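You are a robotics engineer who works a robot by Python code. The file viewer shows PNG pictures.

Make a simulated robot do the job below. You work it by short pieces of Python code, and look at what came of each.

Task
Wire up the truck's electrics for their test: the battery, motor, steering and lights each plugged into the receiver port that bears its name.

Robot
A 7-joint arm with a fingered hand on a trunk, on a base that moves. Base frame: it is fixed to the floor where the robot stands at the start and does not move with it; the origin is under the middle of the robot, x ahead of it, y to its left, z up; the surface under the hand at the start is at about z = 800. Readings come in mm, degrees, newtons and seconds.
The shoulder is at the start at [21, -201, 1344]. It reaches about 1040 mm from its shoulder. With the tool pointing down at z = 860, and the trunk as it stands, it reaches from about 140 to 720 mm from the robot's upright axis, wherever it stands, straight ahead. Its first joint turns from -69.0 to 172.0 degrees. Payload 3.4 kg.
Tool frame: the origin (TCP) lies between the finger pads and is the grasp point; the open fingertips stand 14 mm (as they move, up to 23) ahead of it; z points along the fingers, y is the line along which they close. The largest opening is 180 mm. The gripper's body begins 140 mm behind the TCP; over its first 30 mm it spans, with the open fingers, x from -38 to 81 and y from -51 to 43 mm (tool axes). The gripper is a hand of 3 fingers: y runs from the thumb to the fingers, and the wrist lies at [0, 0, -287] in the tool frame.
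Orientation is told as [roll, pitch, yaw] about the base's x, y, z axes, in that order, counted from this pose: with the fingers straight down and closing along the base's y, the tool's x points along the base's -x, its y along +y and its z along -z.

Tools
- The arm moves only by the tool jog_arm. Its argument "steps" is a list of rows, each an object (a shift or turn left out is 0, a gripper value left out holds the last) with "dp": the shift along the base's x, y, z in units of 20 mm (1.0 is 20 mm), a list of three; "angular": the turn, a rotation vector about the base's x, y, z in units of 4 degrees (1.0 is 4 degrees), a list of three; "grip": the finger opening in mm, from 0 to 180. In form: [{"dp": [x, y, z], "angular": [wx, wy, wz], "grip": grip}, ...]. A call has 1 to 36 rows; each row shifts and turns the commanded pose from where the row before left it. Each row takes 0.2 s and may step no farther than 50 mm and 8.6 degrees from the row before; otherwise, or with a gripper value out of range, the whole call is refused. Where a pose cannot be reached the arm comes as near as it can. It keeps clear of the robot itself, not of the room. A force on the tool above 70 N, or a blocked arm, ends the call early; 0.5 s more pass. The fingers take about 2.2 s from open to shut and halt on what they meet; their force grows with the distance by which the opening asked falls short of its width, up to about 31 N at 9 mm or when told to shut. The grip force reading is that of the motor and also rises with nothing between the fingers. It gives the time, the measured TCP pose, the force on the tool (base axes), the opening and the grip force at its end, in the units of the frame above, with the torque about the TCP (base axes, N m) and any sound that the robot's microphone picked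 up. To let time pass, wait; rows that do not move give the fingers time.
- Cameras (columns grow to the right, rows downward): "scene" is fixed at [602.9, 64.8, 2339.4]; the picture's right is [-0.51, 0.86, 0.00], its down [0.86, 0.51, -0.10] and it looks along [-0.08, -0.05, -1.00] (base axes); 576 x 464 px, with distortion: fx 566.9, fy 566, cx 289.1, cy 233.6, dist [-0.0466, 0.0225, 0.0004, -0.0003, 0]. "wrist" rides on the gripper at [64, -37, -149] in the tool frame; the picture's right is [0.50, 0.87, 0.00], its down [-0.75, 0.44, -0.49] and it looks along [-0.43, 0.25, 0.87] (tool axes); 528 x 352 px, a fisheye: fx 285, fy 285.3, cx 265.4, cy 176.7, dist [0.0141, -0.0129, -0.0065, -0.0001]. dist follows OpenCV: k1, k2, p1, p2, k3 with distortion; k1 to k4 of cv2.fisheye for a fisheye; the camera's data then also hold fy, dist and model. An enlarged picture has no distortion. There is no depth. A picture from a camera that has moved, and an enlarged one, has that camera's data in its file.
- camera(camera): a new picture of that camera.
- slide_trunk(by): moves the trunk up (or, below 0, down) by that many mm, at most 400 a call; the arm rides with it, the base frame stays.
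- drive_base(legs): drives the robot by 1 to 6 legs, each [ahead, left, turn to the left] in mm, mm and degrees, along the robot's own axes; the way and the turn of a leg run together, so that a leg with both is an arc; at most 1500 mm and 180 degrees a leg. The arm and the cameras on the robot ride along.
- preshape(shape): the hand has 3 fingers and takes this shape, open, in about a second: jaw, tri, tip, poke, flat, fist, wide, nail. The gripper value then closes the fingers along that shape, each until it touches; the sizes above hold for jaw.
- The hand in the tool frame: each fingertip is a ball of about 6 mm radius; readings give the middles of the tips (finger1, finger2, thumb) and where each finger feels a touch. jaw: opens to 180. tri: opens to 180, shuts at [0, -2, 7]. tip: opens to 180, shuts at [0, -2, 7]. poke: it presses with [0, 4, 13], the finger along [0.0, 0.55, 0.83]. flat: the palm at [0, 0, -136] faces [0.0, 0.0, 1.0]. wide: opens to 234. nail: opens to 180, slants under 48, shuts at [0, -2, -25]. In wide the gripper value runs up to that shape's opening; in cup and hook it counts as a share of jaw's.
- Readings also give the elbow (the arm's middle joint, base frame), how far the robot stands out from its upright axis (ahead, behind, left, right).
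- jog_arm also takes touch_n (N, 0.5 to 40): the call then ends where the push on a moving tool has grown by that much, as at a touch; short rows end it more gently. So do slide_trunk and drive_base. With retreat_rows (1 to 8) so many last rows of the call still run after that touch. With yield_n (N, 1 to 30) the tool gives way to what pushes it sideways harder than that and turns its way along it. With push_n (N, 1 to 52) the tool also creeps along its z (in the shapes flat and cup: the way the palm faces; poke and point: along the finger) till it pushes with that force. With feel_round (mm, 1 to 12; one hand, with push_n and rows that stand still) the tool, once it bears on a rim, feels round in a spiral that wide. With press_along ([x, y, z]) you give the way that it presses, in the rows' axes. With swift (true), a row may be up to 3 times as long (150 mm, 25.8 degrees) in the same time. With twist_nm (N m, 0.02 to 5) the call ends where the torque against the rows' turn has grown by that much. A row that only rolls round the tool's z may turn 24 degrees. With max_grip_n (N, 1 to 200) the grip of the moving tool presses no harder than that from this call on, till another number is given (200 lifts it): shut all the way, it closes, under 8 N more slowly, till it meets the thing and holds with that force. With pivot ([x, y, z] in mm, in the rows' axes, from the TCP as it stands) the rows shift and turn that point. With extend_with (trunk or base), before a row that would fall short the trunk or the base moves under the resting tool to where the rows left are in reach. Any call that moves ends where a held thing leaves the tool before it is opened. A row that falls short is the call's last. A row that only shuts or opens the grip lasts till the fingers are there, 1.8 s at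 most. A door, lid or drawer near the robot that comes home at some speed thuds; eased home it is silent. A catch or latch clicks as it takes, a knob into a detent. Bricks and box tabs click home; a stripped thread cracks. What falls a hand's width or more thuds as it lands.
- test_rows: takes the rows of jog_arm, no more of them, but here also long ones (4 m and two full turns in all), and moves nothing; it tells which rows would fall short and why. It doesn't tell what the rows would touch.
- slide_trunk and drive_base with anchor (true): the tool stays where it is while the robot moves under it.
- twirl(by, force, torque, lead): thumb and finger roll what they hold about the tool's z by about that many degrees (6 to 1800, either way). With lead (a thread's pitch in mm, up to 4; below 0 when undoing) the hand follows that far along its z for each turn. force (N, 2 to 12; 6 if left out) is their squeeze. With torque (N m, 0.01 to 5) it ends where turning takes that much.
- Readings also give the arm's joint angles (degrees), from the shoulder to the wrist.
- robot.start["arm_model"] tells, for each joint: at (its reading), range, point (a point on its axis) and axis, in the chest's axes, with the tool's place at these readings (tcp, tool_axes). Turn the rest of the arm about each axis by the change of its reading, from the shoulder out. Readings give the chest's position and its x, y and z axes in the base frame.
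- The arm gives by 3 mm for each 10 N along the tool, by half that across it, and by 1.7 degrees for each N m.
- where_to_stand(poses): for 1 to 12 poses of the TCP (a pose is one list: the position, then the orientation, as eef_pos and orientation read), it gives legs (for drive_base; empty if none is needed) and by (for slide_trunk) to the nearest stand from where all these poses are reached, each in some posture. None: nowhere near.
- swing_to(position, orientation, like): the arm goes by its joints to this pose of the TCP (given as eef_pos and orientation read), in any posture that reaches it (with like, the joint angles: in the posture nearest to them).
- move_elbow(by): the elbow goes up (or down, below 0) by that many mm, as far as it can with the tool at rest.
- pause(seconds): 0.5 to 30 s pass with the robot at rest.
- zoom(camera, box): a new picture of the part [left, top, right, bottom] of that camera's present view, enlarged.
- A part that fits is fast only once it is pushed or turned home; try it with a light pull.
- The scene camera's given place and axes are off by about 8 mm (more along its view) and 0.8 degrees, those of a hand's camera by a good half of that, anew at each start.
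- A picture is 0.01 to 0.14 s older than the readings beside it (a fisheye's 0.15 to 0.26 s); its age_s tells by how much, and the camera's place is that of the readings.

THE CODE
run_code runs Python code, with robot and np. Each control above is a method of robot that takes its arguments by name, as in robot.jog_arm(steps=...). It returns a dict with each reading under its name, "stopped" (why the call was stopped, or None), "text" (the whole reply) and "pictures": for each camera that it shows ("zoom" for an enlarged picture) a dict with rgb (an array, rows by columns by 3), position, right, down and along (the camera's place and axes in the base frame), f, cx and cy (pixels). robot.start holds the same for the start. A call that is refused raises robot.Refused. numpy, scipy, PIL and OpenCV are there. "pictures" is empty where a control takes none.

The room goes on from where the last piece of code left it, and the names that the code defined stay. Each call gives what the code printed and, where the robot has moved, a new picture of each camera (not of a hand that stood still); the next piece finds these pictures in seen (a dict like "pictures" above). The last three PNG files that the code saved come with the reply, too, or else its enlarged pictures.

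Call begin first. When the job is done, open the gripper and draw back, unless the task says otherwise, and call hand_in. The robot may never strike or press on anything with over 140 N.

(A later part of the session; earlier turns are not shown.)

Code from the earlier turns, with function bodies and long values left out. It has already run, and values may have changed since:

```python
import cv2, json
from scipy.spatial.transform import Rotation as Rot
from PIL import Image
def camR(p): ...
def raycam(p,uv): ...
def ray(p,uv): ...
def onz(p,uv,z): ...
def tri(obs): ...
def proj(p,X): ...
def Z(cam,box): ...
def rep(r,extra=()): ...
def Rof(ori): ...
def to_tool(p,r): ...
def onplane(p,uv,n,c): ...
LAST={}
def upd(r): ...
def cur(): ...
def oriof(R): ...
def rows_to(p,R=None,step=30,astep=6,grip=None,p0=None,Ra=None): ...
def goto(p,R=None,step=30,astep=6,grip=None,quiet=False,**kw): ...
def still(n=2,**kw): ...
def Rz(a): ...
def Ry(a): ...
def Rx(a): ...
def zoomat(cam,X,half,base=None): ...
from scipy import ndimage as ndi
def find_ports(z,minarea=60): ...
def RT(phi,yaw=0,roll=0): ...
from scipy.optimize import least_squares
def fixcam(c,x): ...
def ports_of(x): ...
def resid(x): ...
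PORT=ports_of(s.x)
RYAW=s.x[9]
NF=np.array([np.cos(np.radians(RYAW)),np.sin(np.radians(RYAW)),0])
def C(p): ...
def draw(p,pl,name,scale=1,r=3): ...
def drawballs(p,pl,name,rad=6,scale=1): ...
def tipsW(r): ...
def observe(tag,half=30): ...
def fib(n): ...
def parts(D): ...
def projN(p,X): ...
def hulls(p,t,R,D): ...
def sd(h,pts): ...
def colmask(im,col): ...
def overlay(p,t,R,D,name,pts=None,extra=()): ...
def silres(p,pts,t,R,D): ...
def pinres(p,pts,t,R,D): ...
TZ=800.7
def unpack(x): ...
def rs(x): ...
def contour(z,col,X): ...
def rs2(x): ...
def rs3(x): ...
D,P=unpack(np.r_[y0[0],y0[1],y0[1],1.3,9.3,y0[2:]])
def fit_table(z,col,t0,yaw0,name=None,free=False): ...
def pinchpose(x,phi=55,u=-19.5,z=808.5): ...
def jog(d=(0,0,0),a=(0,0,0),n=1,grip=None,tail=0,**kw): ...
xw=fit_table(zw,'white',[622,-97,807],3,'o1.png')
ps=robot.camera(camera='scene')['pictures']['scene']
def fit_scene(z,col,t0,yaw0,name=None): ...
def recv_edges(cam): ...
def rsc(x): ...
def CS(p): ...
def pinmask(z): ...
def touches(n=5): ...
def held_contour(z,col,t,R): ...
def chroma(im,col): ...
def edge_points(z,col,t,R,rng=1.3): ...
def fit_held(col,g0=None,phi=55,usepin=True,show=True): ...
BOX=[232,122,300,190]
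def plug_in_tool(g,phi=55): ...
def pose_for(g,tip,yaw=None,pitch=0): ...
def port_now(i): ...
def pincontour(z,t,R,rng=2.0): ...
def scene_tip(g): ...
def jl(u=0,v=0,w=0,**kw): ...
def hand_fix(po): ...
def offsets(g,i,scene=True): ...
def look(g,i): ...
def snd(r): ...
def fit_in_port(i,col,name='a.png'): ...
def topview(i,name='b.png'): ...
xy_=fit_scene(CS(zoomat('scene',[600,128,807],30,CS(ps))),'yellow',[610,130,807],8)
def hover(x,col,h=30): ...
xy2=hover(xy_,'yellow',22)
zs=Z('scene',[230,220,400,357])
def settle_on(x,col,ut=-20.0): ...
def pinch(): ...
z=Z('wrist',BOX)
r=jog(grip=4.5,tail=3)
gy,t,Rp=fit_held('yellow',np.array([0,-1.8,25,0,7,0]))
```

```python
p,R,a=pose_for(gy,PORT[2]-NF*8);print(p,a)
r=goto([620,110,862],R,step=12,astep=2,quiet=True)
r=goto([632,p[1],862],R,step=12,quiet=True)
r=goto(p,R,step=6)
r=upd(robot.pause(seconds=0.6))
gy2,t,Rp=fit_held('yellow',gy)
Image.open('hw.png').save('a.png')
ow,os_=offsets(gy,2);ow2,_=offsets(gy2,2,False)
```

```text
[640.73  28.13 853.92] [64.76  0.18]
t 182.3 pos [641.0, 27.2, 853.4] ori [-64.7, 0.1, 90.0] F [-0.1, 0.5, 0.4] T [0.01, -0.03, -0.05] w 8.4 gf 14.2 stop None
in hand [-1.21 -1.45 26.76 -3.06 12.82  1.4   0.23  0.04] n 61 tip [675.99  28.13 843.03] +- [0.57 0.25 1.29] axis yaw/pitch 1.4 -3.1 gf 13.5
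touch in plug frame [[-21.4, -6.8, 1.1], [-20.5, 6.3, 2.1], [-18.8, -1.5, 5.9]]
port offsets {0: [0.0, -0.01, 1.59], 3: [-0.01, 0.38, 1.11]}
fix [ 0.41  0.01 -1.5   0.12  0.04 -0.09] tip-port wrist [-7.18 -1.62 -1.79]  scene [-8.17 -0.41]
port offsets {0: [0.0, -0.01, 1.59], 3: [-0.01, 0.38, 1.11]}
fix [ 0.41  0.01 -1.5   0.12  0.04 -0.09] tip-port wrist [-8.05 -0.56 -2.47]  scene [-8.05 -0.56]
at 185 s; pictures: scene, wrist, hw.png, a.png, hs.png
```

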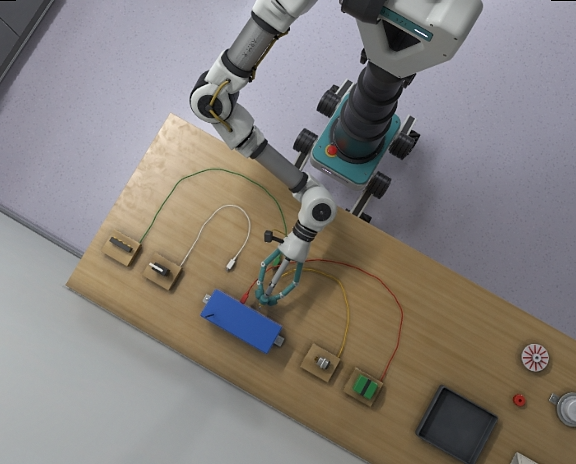

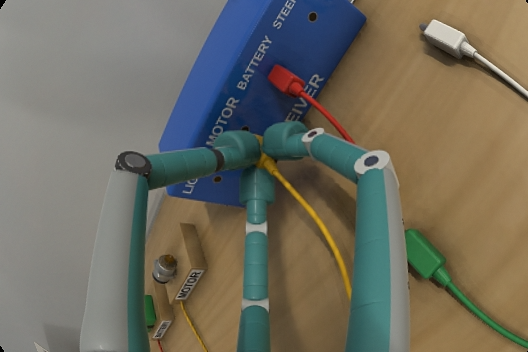

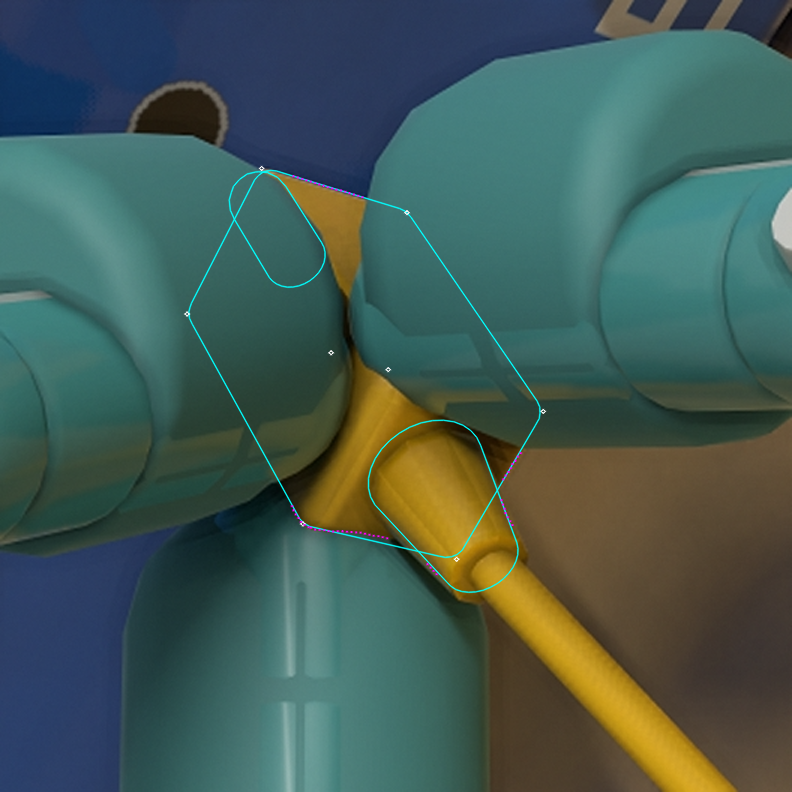

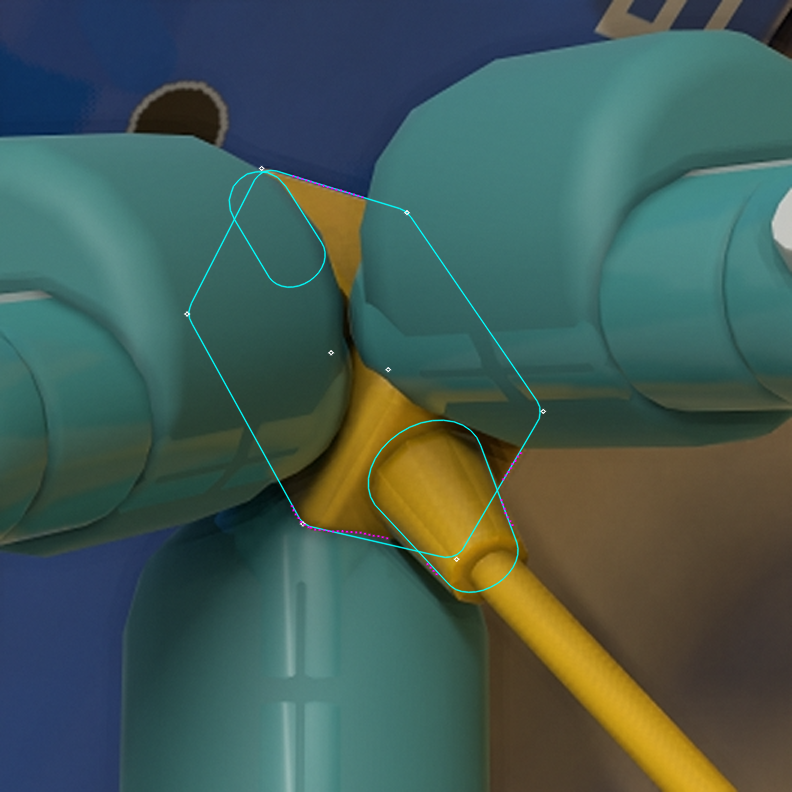

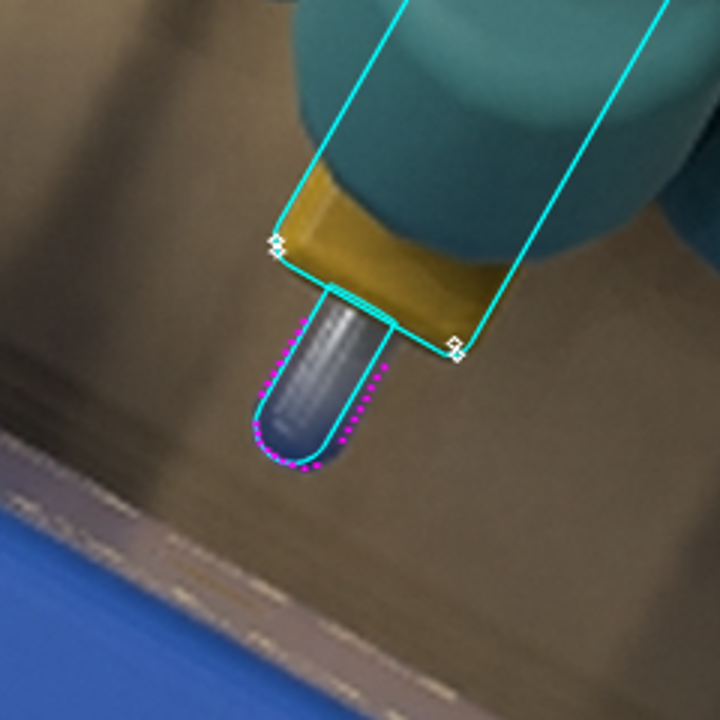

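```python
def edge_points(z,col,t,R,rng=1.3):
    ch=chroma(z['rgb'],col);ppm=z['f']/np.linalg.norm(t-z['position']);H=hulls(z,t,R,D)
    thr=dict(red=0.25,green=0.12,yellow=0.28,white=0.25)[col]
    out=[];ss=np.arange(-rng*ppm,rng*ppm+.01,0.5)
    e=proj(z,t+R@[-D['L']-D['rl'],0,0]);ax=e-proj(z,t+R@[-D['L'],0,0]);ax/=np.linalg.norm(ax);nn=np.array([ax[1],-ax[0]])
    for k in(0,1):
        q,h=H[k];Vx=q[h.vertices];seg=np.roll(Vx,-1,0)-Vx;ln=np.linalg.norm(seg,axis=1);cum=np.r_[0,np.cumsum(ln)]
        for s in np.arange(0,cum[-1],2.):
            i=np.searchsorted(cum,s,'right')-1;d=seg[i]/ln[i];p=Vx[i]+d*(s-cum[i]);n=np.array([d[1],-d[0]])
            if sd(H[1-k],p[None])[0]<0.5*ppm or ((p-e)@ax>0 and abs((p-e)@nn)<1.7*ppm): continue
            P=p+ss[:,None]*n;v=ndi.map_coordinates(ch,[P[:,1],P[:,0]],order=1,mode='nearest')
            if v[:4].mean()<thr or v[-4:].mean()>thr: continue
            gr=-np.gradient(ndi.gaussian_filter1d(v,1.5));j=np.argmax(gr)
            if 2<j<len(ss)-3: out.append(P[j])
    return np.array(out).reshape(-1,2)
def fit_held(col,g0=None,phi=55,usepin=True,show=True,rim=None):
    T,F=touches(4)
    r=upd(robot.pause(seconds=0.5));pt,Rt=cur()
    z=C(Z('wrist',BOX)); zs=CS(zoomat('scene',pt+[30,-2,-8],22))
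    Rn=RT(phi).T
    def mk(x): return pt+Rt@x[:3],Rt@Rn@Rot.from_euler('xyz',x[3:6],degrees=True).as_matrix()
    x=np.r_[g0,0,0].astype(float)
    for it,(fs,rng) in enumerate(((1.2,2.2),(0.7,1.5),(0.35,1.2),(0.25,1.0))):
        pts=edge_points(z,col,*mk(x),rng)
        t,R=mk(x);pp=pincontour(zs,t+[x[6],x[7],0],R,rng) if usepin else None
        def f(x):
            t,R=mk(x);out=[silres(z,pts,t,R,D)]
            if usepin: out.append(0.6*pinres(zs,pp,t+[x[6],x[7],0],R,dict(D,pr=2.45,pl=10.2)))
            rob=np.concatenate(out);rob=np.sign(rob)*fs*np.sqrt(np.log1p((rob/fs)**2))/0.4
            pri=[x[3]/20,x[4]/25,x[5]/8,x[6]/1.0,x[7]/0.8]
            if T is not None:
                Tp=(T@Rt.T+pt-t)@R
                pri+=[(Tp[0,1]+Tp[1,1])/2/0.5,(Tp[2,2]-D['H']/2-0.4)/0.8]
            if rim is not None:
                pri+=list((proj(z,t+R@[-D['L']-D['rl'],0,0])-np.array(rim))/2.0)
            return np.r_[rob,pri]
        s=least_squares(f,x);x=s.x
    t,R=mk(x)
    cov=np.linalg.inv(s.jac.T@s.jac)
    tipf=lambda x:mk(x)[0]+mk(x)[1]@[10,0,0]
    J=np.array([(tipf(x+1e-3*np.eye(8)[i])-tipf(x))/1e-3 for i in range(8)]).T
    if show:
        overlay(z,t,R,D,'hw.png',pts); overlay(zs,t+[x[6],x[7],0],R,D,'hs.png',pp)
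    print('in hand',x,'n',len(pts),'tip',tipf(x),'+-',np.sqrt(np.diag(J@cov@J.T)),'axis yaw/pitch',np.degrees(np.arctan2(R[1,0],R[0,0])).round(1),np.degrees(np.arcsin(R[2,0])).round(1),'gf',r['grasp_force'])
    if T is not None: print('touch in plug frame',((T@Rt.T+pt-t)@R).round(1).tolist())
    LAST['hz']=(z,zs)
    return x[:6],t,R
gy3,t,Rp=fit_held('yellow',np.r_[gy2[:3],-10,10,1])
ow,os_=offsets(gy3,2,False)
Image.fromarray(LAST['hz'][0]['rgb']).resize((792,792),Image.BICUBIC).save('a.png')
```

```text
in hand [-1.31 -2.94 26.48  1.46  8.43  0.27 -0.36  0.36] n 123 tip [676.39  28.04 845.26] +- [0.52 0.22 0.85] axis yaw/pitch 0.3 1.3 gf 15.1
touch in plug frame [[-20.6, -7.3, 2.1], [-21.2, 6.1, 1.3], [-19.0, -1.0, 6.1]]
port offsets {0: [0.0, -0.01, 1.59], 3: [-0.01, 0.39, 1.11]}
fix [ 0.38  0.   -1.52  0.12  0.04 -0.09] tip-port wrist [-7.67 -0.67 -0.27]  scene [-7.67 -0.67]
at 187 s; pictures: scene, wrist, hw.png, hs.png, a.png
```

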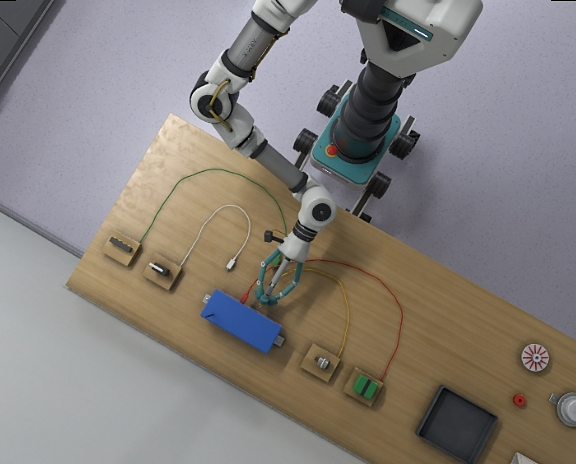

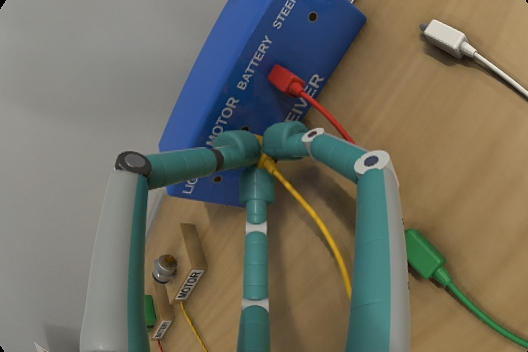

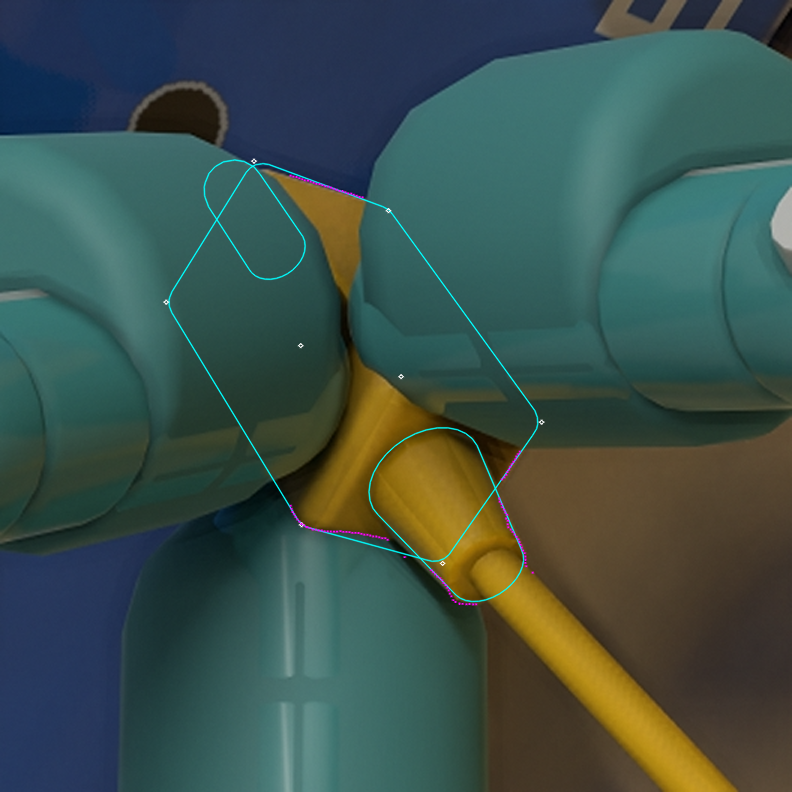

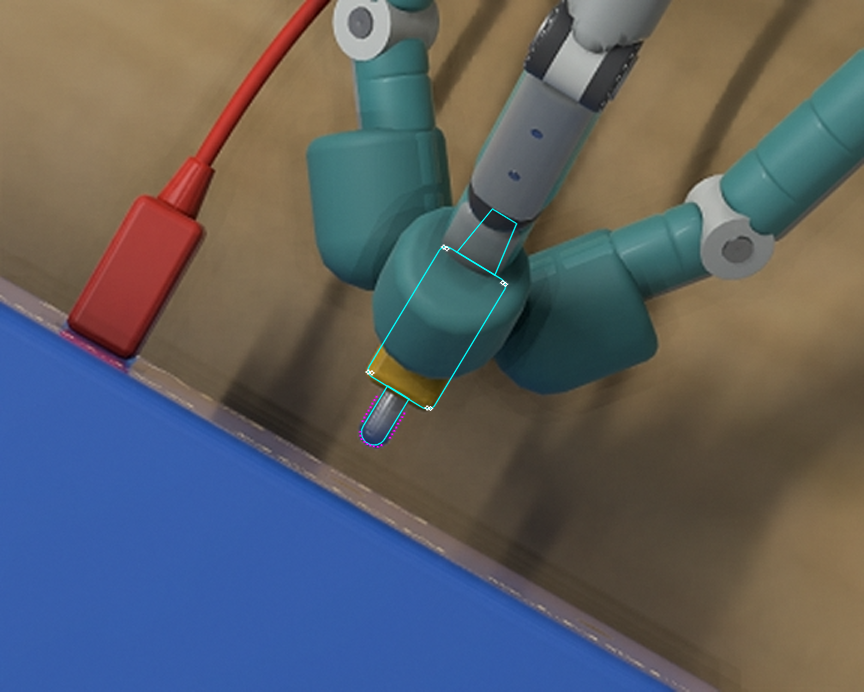

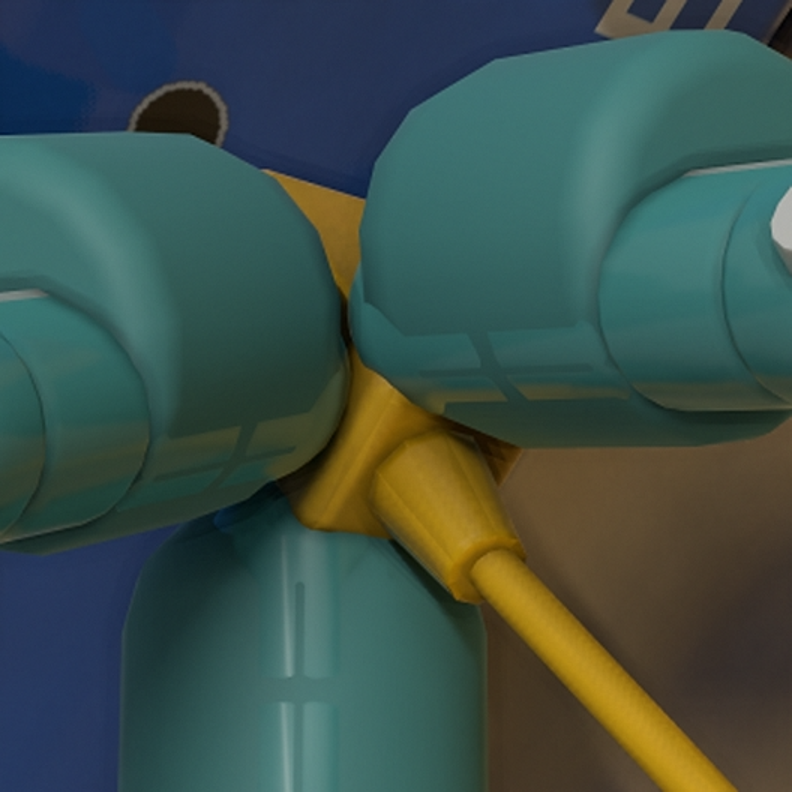

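```python
gyy=(gy2+gy3)/2
def align(g,i,tol=0.7,tries=3,fwd=3):
    for k in range(tries+1):
        ow,os_=offsets(g,i);lat=(ow[1]+os_[1])/2
        if (abs(lat)<tol and abs(ow[2])<tol) or k==tries: break
        r=jl(fwd if k==0 else 0,-lat*0.7,-ow[2]*0.7,tail=1);r=upd(robot.pause(seconds=0.5))
    return ow
ow=align(gyy,2)
p_before=cur()[0]
r=jl(-ow[0]+7,n=int((-ow[0]+7)/0.75),touch_n=4);rep(r)
r=upd(robot.pause(seconds=0.5));rep(r,['mean force'])
print('went',(np.array(r['eef_pos'])-p_before)@Rz(RYAW))
ow=look(gyy,2)
```

```text
port offsets {0: [0.0, -0.0, 1.59], 3: [-0.01, 0.39, 1.12]}
fix [ 0.38 -0.   -1.53  0.12  0.04 -0.09] tip-port wrist [-7.86 -0.63 -1.39]  scene [-8.07 -0.07]
port offsets {0: [0.02, -0.59, 0.53], 3: [-0.0, 0.12, 0.33]}
fix [ 0.83  0.49 -0.9   0.05  0.02 -0.03] tip-port wrist [-5.41 -0.38 -1.05]  scene [-5.38 -0.02]
port offsets {0: [-0.0, 0.04, 1.79], 3: [-0.02, 0.59, 1.36]}
fix [ 0.59 -0.05 -1.86  0.1   0.05 -0.09] tip-port wrist [-5.66 -0.64 -1.12]  scene [-5.14 -0.08]
port offsets {0: [0.01, -0.35, 1.59], 3: [-0.01, 0.19, 1.24]}
fix [ 0.56  0.3  -1.7   0.09  0.04 -0.06] tip-port wrist [-5.74  0.73  1.14]  scene [-5.21  0.87]
t 195.8 pos [652.9, 29.2, 855.3] ori [-64.6, 0.0, 89.8] F [-1.9, 1.2, 0.8] T [-0.02, 0.03, 0.02] w 9.0 gf 15.1 stop stopped in row 15: the force on the tool changed by as much as was asked; the commanded pose now lies on the row's line, as far along as the tool got
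t 196.3 pos [652.9, 29.2, 855.3] ori [-64.6, 0.0, 89.8] F [-2.0, -0.4, -0.6] T [0.01, 0.01, 0.0] w 9.1 gf 15.1 stop None
   mean force [-2.09, -0.1, -0.21]
went [ 9.84  1.11 -1.1 ]
port offsets {0: [0.05, -1.6, 0.45], 3: [0.01, -0.32, 0.18]}
fix [ 1.37  1.37 -1.22  0.08  0.02 -0.03] tip-port wrist [4.92 2.8  0.47]  scene [4.92 2.8 ]
at 196 s; pictures: scene, wrist, hs.png, a.png, b.png
```

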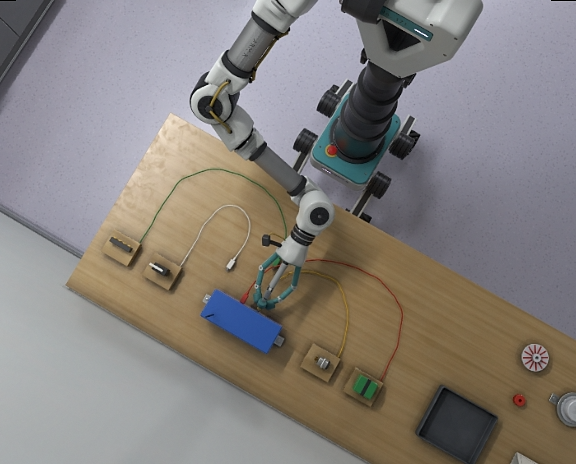

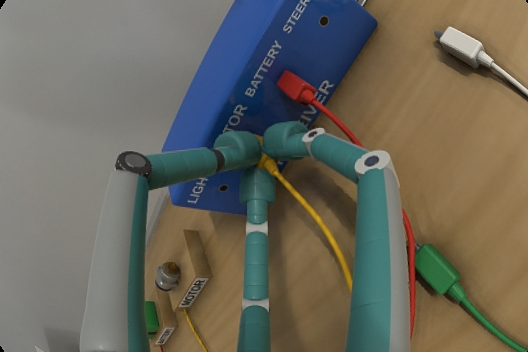

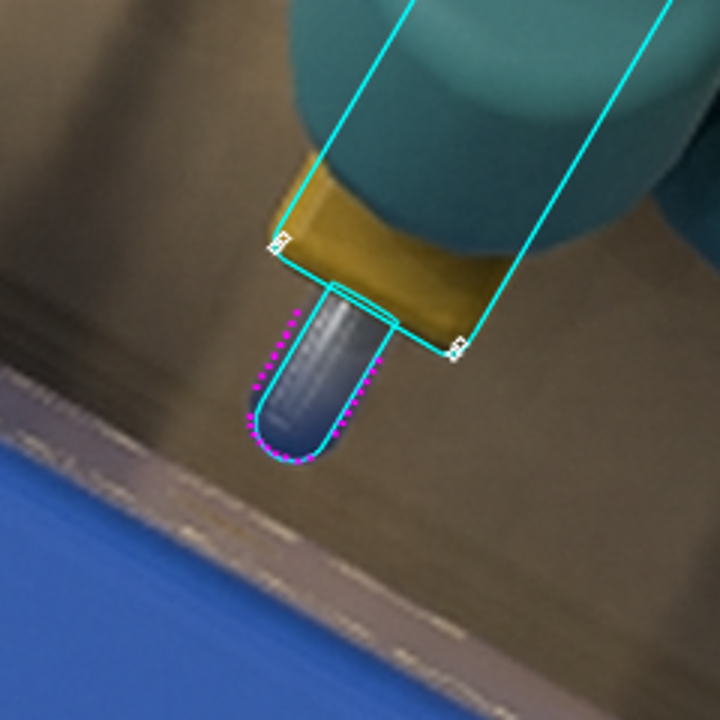

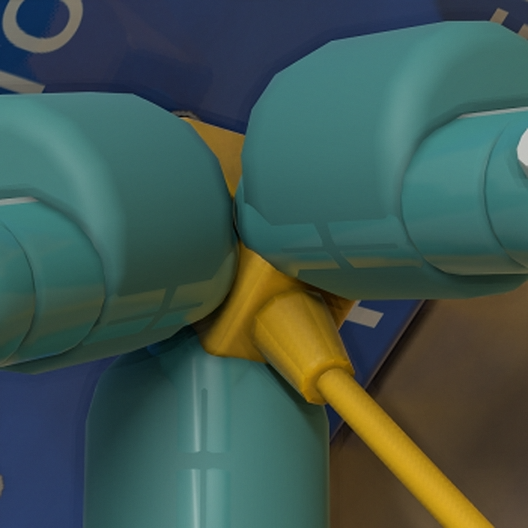

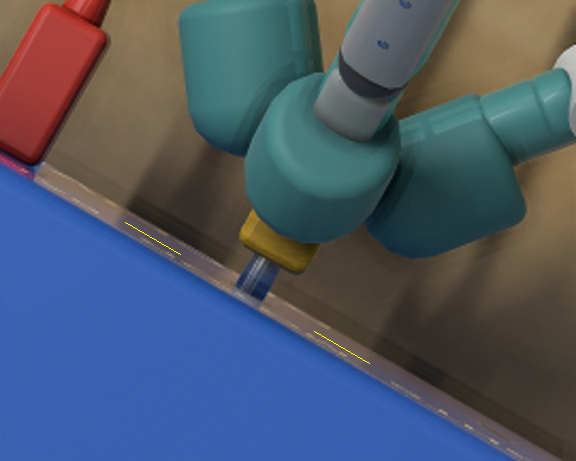

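```python
def push_home(g,i,first=(5,0,0),maxn=6,fstop=13.5):
    r=jl(*first,n=7,tail=2,touch_n=12);rep(r,['mean force'])
    for k in range(maxn):
        F=np.array(r.get('mean force') or r['ft_force'])
        if F[0]<-fstop and k>1: break
        r=jl(1.8,np.clip(F[1]*0.25,-.6,.6),np.clip(F[2]*0.2,-.6,.6),n=3,tail=3,touch_n=12)
        print(snd(r),r['eef_pos'],r.get('mean force'),r['width'],r['grasp_force'],r['stopped'])
    r=upd(robot.pause(seconds=0.5));return look(g,i)
ow=push_home(gyy,2,first=(5,-1,0))
```

```text
t 198.5 pos [653.3, 26.9, 856.4] ori [-64.3, 0.0, 90.1] F [-6.7, 0.5, 0.4] T [-0.01, 0.02, 0.03] w 9.3 gf 15.8 stop None
   mean force [-6.58, 0.5, 0.31]
[] [653.9, 27.1, 856.4] [-8.47, 0.35, 0.5] 9.3 15.8 None
[] [655.2, 26.7, 854.6] [-10.3, -0.04, 0.81] 9.4 16.4 None
['heard: snap'] [659.3, 27.5, 856.2] [-8.11, 0.22, 0.7] 9.2 16.6 None
[] [659.6, 27.1, 855.1] [-8.56, -0.73, 0.61] 9.3 16.8 None
[] [660.0, 27.1, 855.1] [-10.9, -0.42, 0.82] 9.4 17.0 None
[] [661.3, 27.5, 854.6] [-12.94, -0.58, 0.52] 9.5 17.8 None
port offsets {0: [0.04, -1.33, 0.17], 3: [0.0, -0.05, -0.22]}
fix [ 1.23  1.1  -0.84  0.1   0.01 -0.06] tip-port wrist [13.03  0.74 -0.14]  scene [13.03  0.74]
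at 208 s; pictures: scene, wrist, a.png, b.png
```

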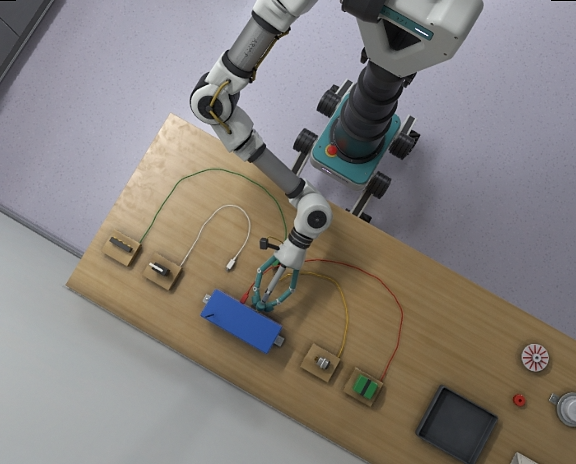

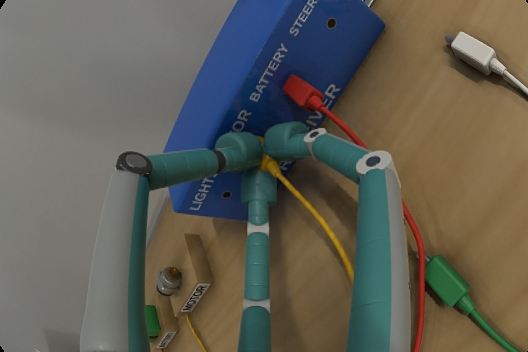

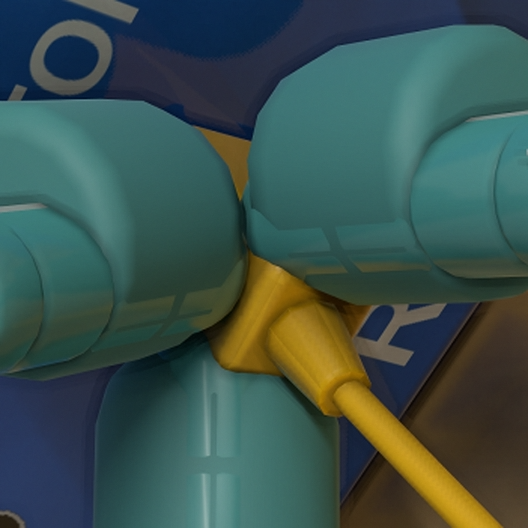

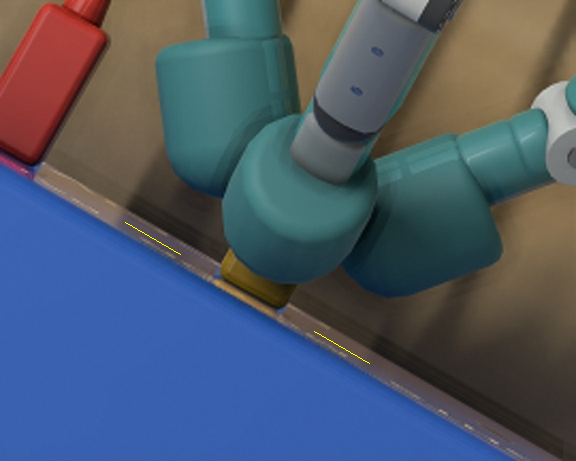

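```python
def release(i,col):
    r=still(3)
    for k in range(6):
        fx=r['mean force'][0]
        if fx>-2.5: break
        r=jl(-min(3.5,-fx*0.33),tail=3)
    rep(r,['mean force'])
    r=jog(grip=25,tail=2);rep(r,['touch','mean force']);print(snd(r))
    r=jl(-4,0,2);r=jl(-10,0,26,n=3);print(snd(r));r=jl(-30,0,12,n=3,grip=70,tail=1);rep(r)
    r=upd(robot.pause(seconds=0.6))
    x=fit_in_port(i,col);topview(i)
r=jl(1.2,n=2,tail=3,touch_n=10);print(snd(r));rep(r,['mean force'])
release(2,'yellow')
```

```text
[]
t 209.0 pos [661.7, 27.6, 854.7] ori [-64.1, 0.1, 90.1] F [-16.0, -0.8, 1.6] T [0.01, 0.12, 0.03] w 9.8 gf 18.1 stop None
   mean force [-15.54, -1.08, 1.05]
t 213.5 pos [659.4, 25.7, 855.5] ori [-64.3, -0.1, 90.2] F [0.1, 2.5, -1.1] T [0.01, 0.02, 0.04] w 9.8 gf 17.4 stop None
   mean force [-0.92, 2.68, -2.02]
t 215.1 pos [659.9, 25.3, 855.9] ori [-64.5, 0.1, 89.9] F [0.1, -0.3, -0.1] T [-0.01, 0.01, 0.01] w 24.9 gf 0.0 stop None
   touch None
   mean force [-0.34, 0.89, -0.26]
[]
[]
t 218.1 pos [616.4, 25.7, 895.7] ori [-64.5, 0.1, 90.0] F [0.2, -0.6, -0.3] T [-0.01, -0.04, -0.02] w 69.9 gf 0.1 stop None
port offsets {0: [0.0, -0.13, 1.18], 3: [-0.0, 0.01, 0.89]}
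yellow seat (u,v,w,roll,pitch,yaw) [ 0.34  0.02  0.18 -7.09 -2.31 -0.51] 251
at 219 s; pictures: scene, wrist, a.png, b.png
```

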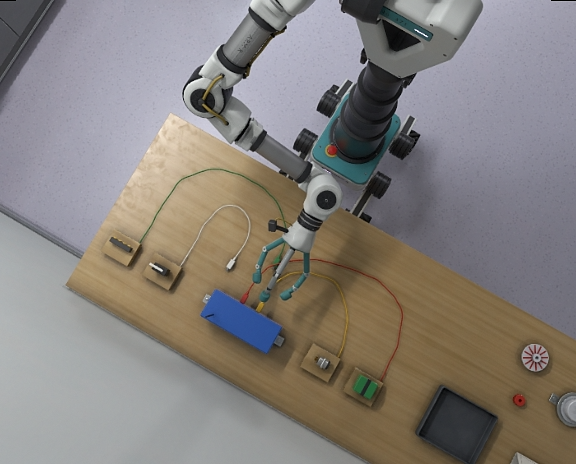

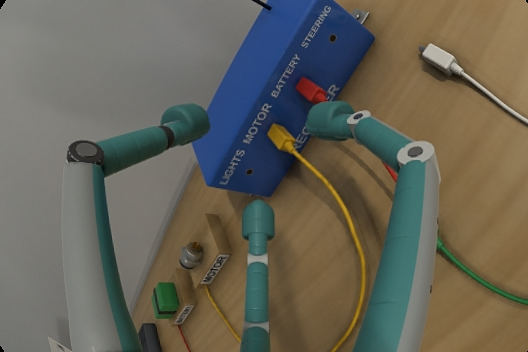

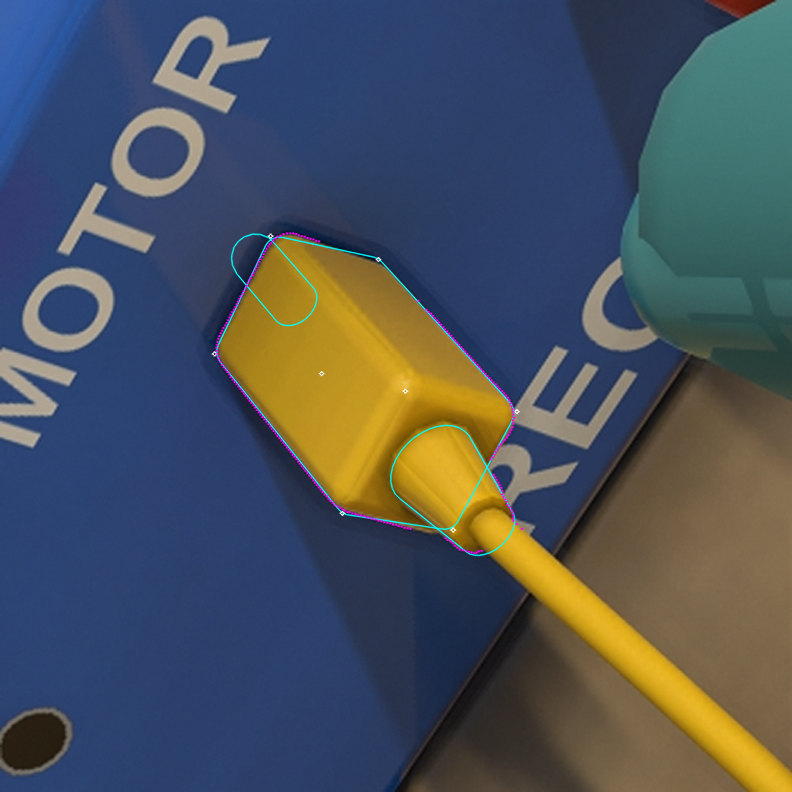

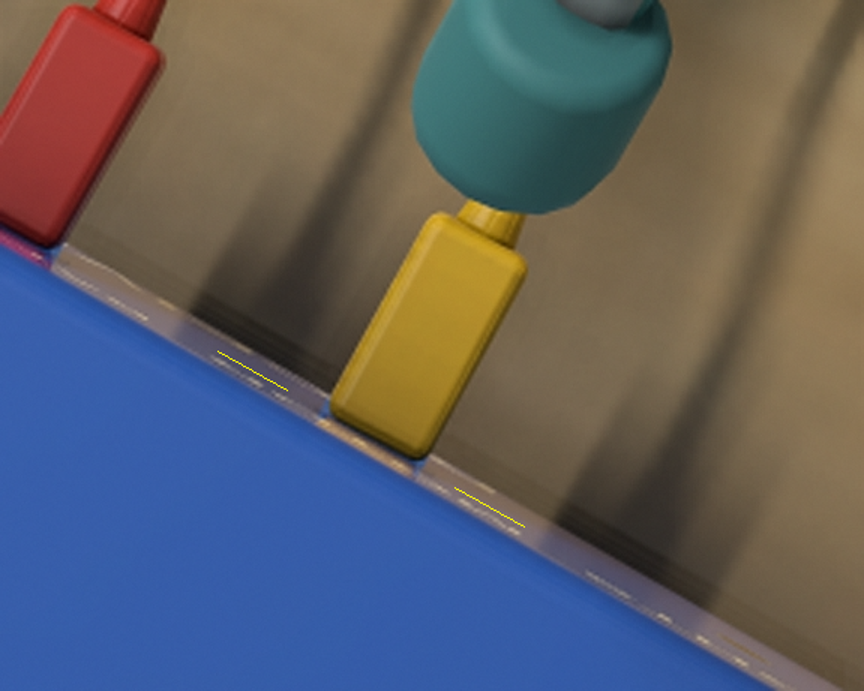

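```python
r=jog(grip=28,tail=0)
xw2=hover(xw,'white',22)
zs=Z('scene',[170,190,340,327]);Image.fromarray(zs['rgb']).save('b.png')
```

```text
t 223.6 pos [606.6, -103.3, 840.5] ori [-54.9, -0.3, 87.0] F [0.0, 1.4, -0.4] T [-0.04, 0.0, -0.01] w 27.0 gf 0.1 stop None
   elbow [261.8, -412.1, 1130.1]
   joint angles [50.0, 37.6, -104.4, 104.2, -14.1, -71.5, -71.6]
white fit [ 626.21 -101.53   -2.16] med 0.16 124
at 224 s; pictures: scene, wrist, o1.png, b.png
```

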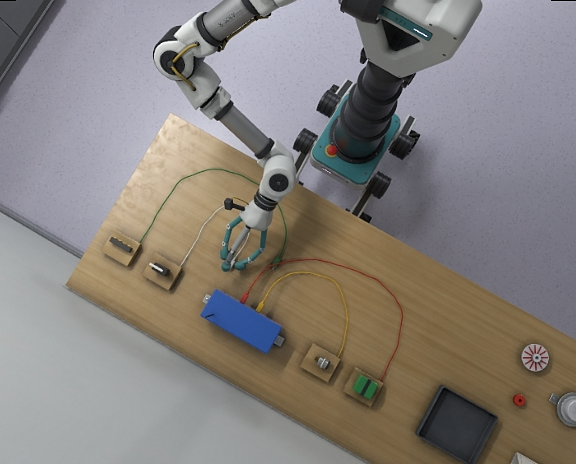

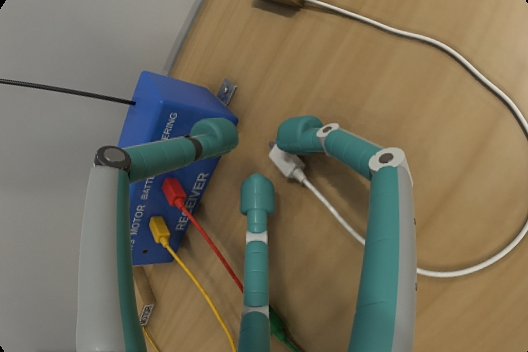

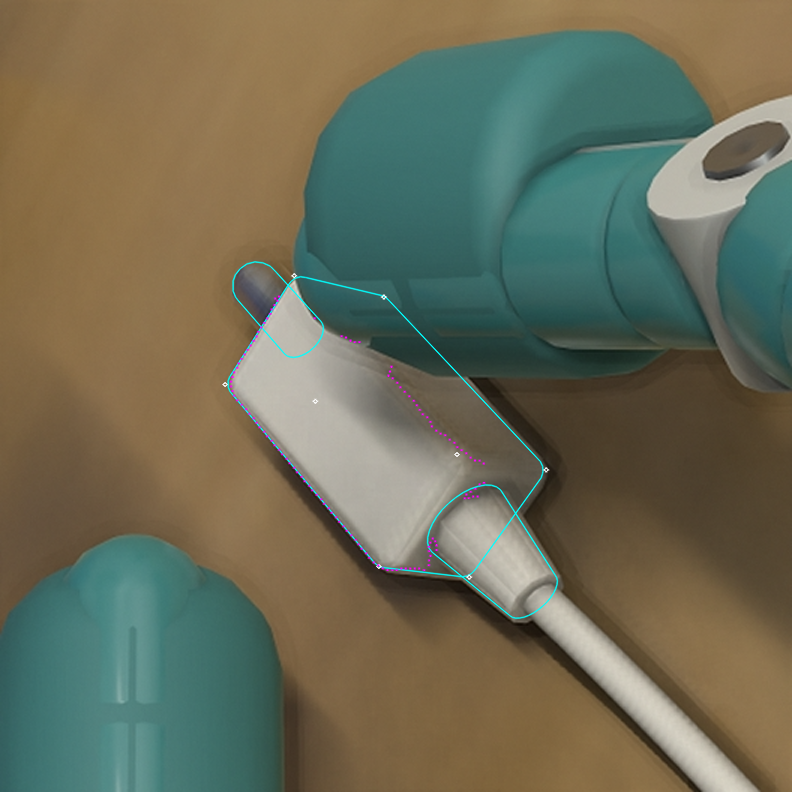

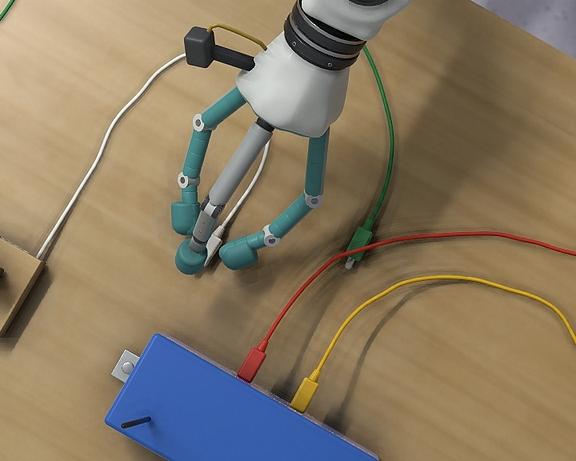

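```python
_cm=colmask;_ch=chroma
def neutral(im):
    g=cv2.GaussianBlur(im.astype(np.float32),(0,0),1.0);return g.min(2)/(g.max(2)+4)
def colmask(im,col): return neutral(im)>0.66 if col=='white' else _cm(im,col)
def chroma(im,col): return neutral(im)-0.40 if col=='white' else _ch(im,col)
xw3=settle_on(xw2,'white',ut=-19.3)
r=pinch()
z=Z('wrist',BOX);Image.fromarray(z['rgb']).save('a.png')
```

```text
t 227.6 pos [604.6, -99.4, 817.8] ori [-55.2, 0.2, 87.5] F [-0.1, -0.7, 1.1] T [-0.01, 0.03, -0.03] w 28.2 gf 0.0 stop stopped in row 12: the force on the tool changed by as much as was asked; the commanded pose now lies on the row's line, as far along as the tool got
   touch [[24.0, 18.3, 6.4], [-23.9, 18.8, 6.9], None]
white fit [ 627.1  -102.43   -4.16] med 0.27 178
dz -0.42 pinch point in plug frame [-19.86   1.91   2.39]
white fit [ 625.73 -101.64   -3.9 ] med 0.28 182
dz -0.42 pinch point in plug frame [-18.73  -1.71   2.39]
white fit [ 626.44 -103.29   -4.71] med 0.29 182
dz -1.32 pinch point in plug frame [-20.56   3.33   1.49]
t 239.1 pos [605.4, -97.8, 817.5] ori [-55.0, 0.1, 87.8] F [0.4, -0.7, 2.9] T [0.0, 0.01, 0.01] w 19.2 gf 0.1 stop stopped in row 6: the force on the tool changed by as much as was asked; the commanded pose now lies on the row's line, as far along as the tool got
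   touch [[20.6, 16.3, 7.0], [-20.8, 15.7, 7.1], None]
t 242.2 pos [605.8, -97.9, 817.2] ori [-54.9, 0.1, 87.6] F [0.6, 0.3, -0.5] T [-0.02, -0.02, -0.01] w 12.6 gf 16.2 stop None
   touch [[5.8, 2.6, 6.1], [-7.5, 3.3, 6.0], [-0.3, -2.4, 6.7]]
   fingertips [[9.6, 3.6, 5.8], [-9.6, 2.6, 6.2], [-0.3, -5.2, 3.4]]
   mean force [-0.48, 0.13, 0.13]
at 242 s; pictures: scene, wrist, o1.png, a.png
```

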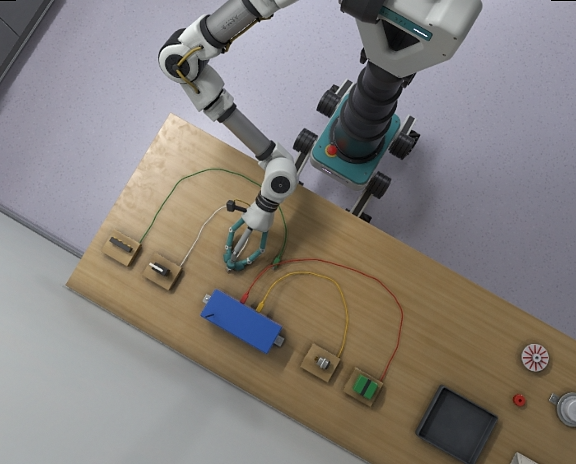

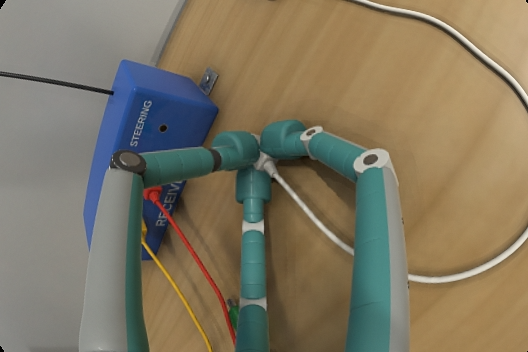

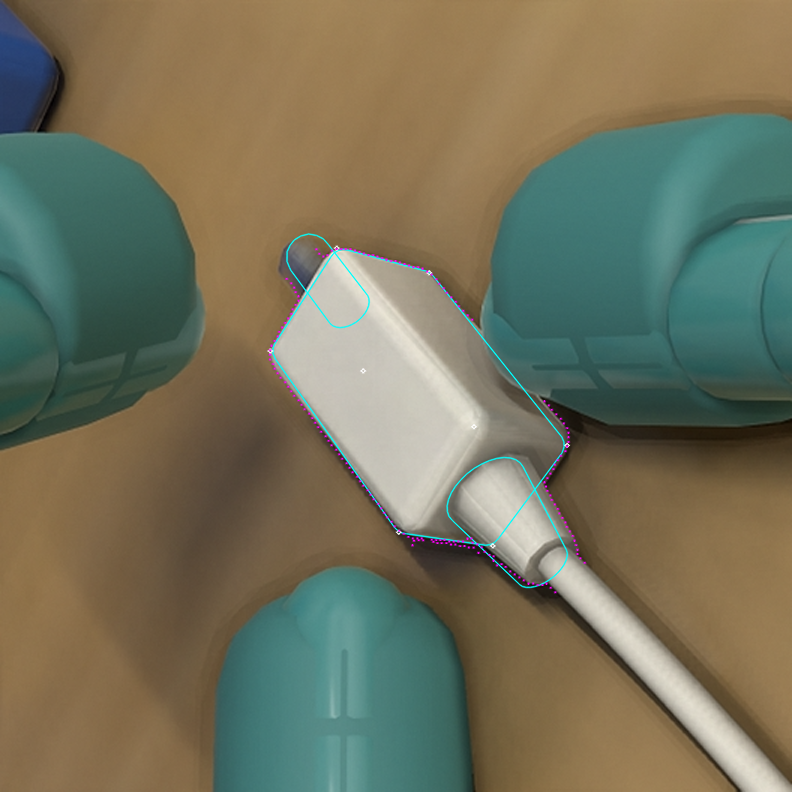

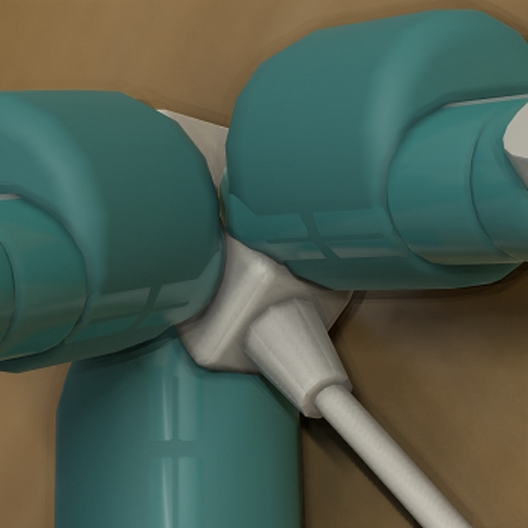

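```python
r=jog([0,0,8],n=2);r=jog([4,0,26],n=4,tail=1)
r=jog(grip=4.5,tail=3);rep(r,['touch','fingertips'])
gw,t,Rp=fit_held('white',np.array([0,-2.5,25,0,7,0]))
```

```text
t 245.9 pos [607.3, -98.3, 851.0] ori [-55.2, 0.5, 87.7] F [-0.2, 0.6, -0.5] T [-0.02, 0.0, -0.01] w 11.6 gf 24.6 stop None
   touch [[5.6, 2.6, 5.7], [-6.7, 4.2, 5.9], [0.3, 0.3, 4.9]]
   fingertips [[9.4, 4.6, 6.0], [-9.6, 2.6, 6.2], [-0.1, -2.6, 2.6]]
in hand [ 0.52 -7.61 23.47 20.97 -9.33 -0.84 -0.56 -0.6 ] n 135 tip [ 640.82 -100.36  845.51] +- [0.43 0.56 1.  ] axis yaw/pitch -3.1 9.5 gf 25.3
touch in plug frame [[-20.6, -4.1, 5.9], [-20.7, 8.4, 1.2], [-18.8, 2.8, 6.8]]
at 248 s; pictures: scene, wrist, hw.png, hs.png
```

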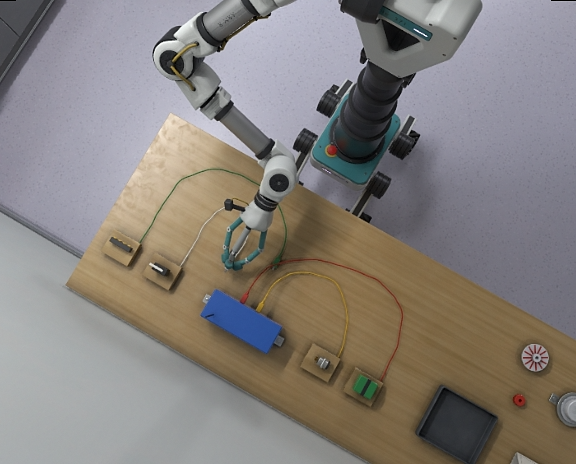

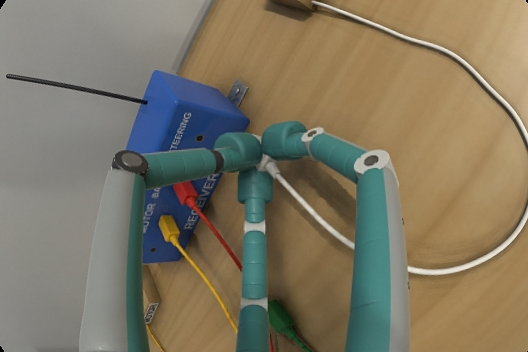

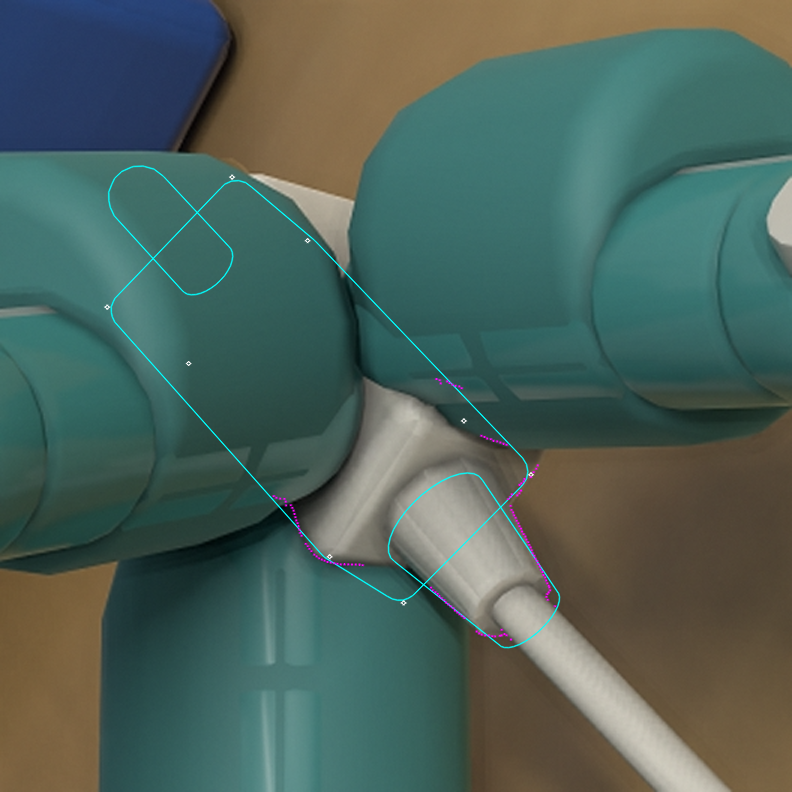

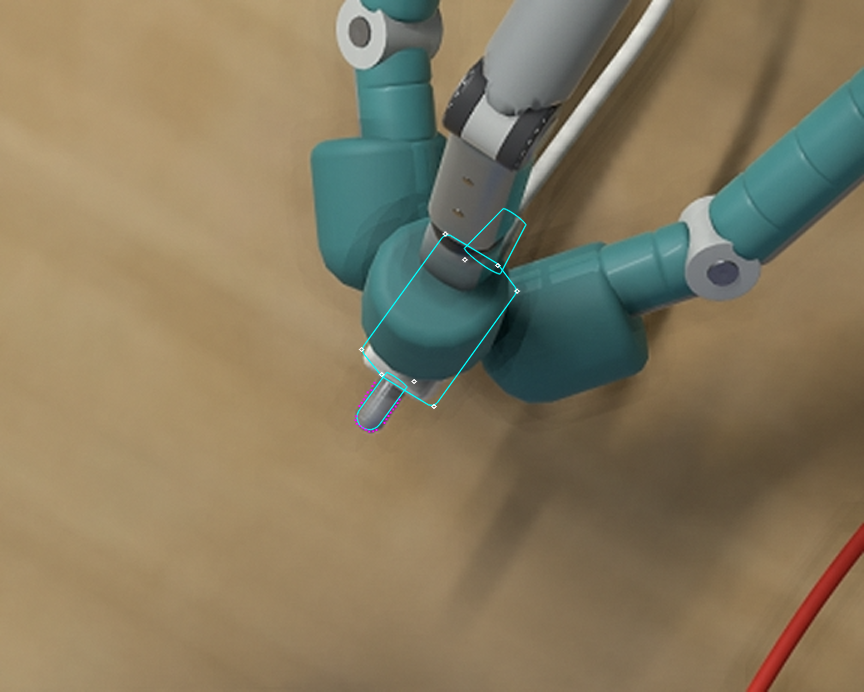

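```python
def fit_manual(g0,pts15,rim15,corner15,phi=55):
    T,F=touches(4)
    r=upd(robot.pause(seconds=0.5));pt,Rt=cur()
    z=C(Z('wrist',BOX)); zs=CS(zoomat('scene',pt+[30,-2,-8],22))
    cv_=lambda a:(np.array(a,float)+.5)/1.5-.5
    pts=cv_(pts15);Rn=RT(phi).T
    def mk(x): return pt+Rt@x[:3],Rt@Rn@Rot.from_euler('xyz',x[3:6],degrees=True).as_matrix()
    x=np.r_[g0,0,0].astype(float)
    for rng in(2.2,1.5,1.0):
        t,R=mk(x);pp=pincontour(zs,t+[x[6],x[7],0],R,rng)
        def f(x):
            t,R=mk(x);out=list(silres(z,pts,t,R,D)/0.2)
            out+=list(pinres(zs,pp,t+[x[6],x[7],0],R,dict(D,pr=2.45,pl=10.2))/0.6)
            out+=[x[3]/12,x[4]/25,x[5]/8,x[6]/1.0,x[7]/0.8]
            if T is not None:
                Tp=(T@Rt.T+pt-t)@R;out+=[(Tp[0,1]+Tp[1,1])/2/0.5,(Tp[2,2]-D['H']/2-0.4)/0.8]
            if rim15 is not None: out+=list((proj(z,t+R@[-D['L']-D['rl'],0,0])-cv_(rim15))/2.5)
            if corner15 is not None: out+=list((proj(z,t+R@[-D['L']+.4,-D['W']/2+.4,D['H']/2-.4])-cv_(corner15))/4)
            return np.array(out)
        s=least_squares(f,x,loss='soft_l1');x=s.x
    t,R=mk(x);cov=np.linalg.inv(s.jac.T@s.jac);tipf=lambda x:mk(x)[0]+mk(x)[1]@[10,0,0]
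    J=np.array([(tipf(x+1e-3*np.eye(8)[i])-tipf(x))/1e-3 for i in range(8)]).T
    overlay(z,t,R,D,'hw.png',pts); overlay(zs,t+[x[6],x[7],0],R,D,'hs.png',pp)
    print('in hand',x,'tip',tipf(x),'+-',np.sqrt(np.diag(J@cov@J.T)),'axis yaw/pitch',np.degrees(np.arctan2(R[1,0],R[0,0])).round(1),np.degrees(np.arcsin(R[2,0])).round(1),'gf',r['grasp_force'])
    if T is not None: print('touch in plug frame',((T@Rt.T+pt-t)@R).round(1).tolist())
    return x[:6]
gw=fit_manual(np.array([0,-2.5,25,0,7,0]),[(262,175),(300,186),(345,199),(299,522),(312,545),(326,560),(345,563),(540,455),(526,479),(514,497),(522,520),(535,550),(548,583),(430,585),(455,610),(480,632)],(514,602),(415,407))
```

```text
in hand [ 2.47 -4.27 25.3  -1.    2.41 -1.61 -0.09  1.16] tip [ 640.46 -102.58  839.7 ] +- [0.65 0.3  0.93] axis yaw/pitch -3.9 -2.2 gf 21.4
touch in plug frame [[-20.8, -3.8, 3.4], [-20.8, 8.9, 4.0], [-18.4, 2.2, 7.3]]
at 251 s; pictures: scene, wrist, hw.png, hs.png
```

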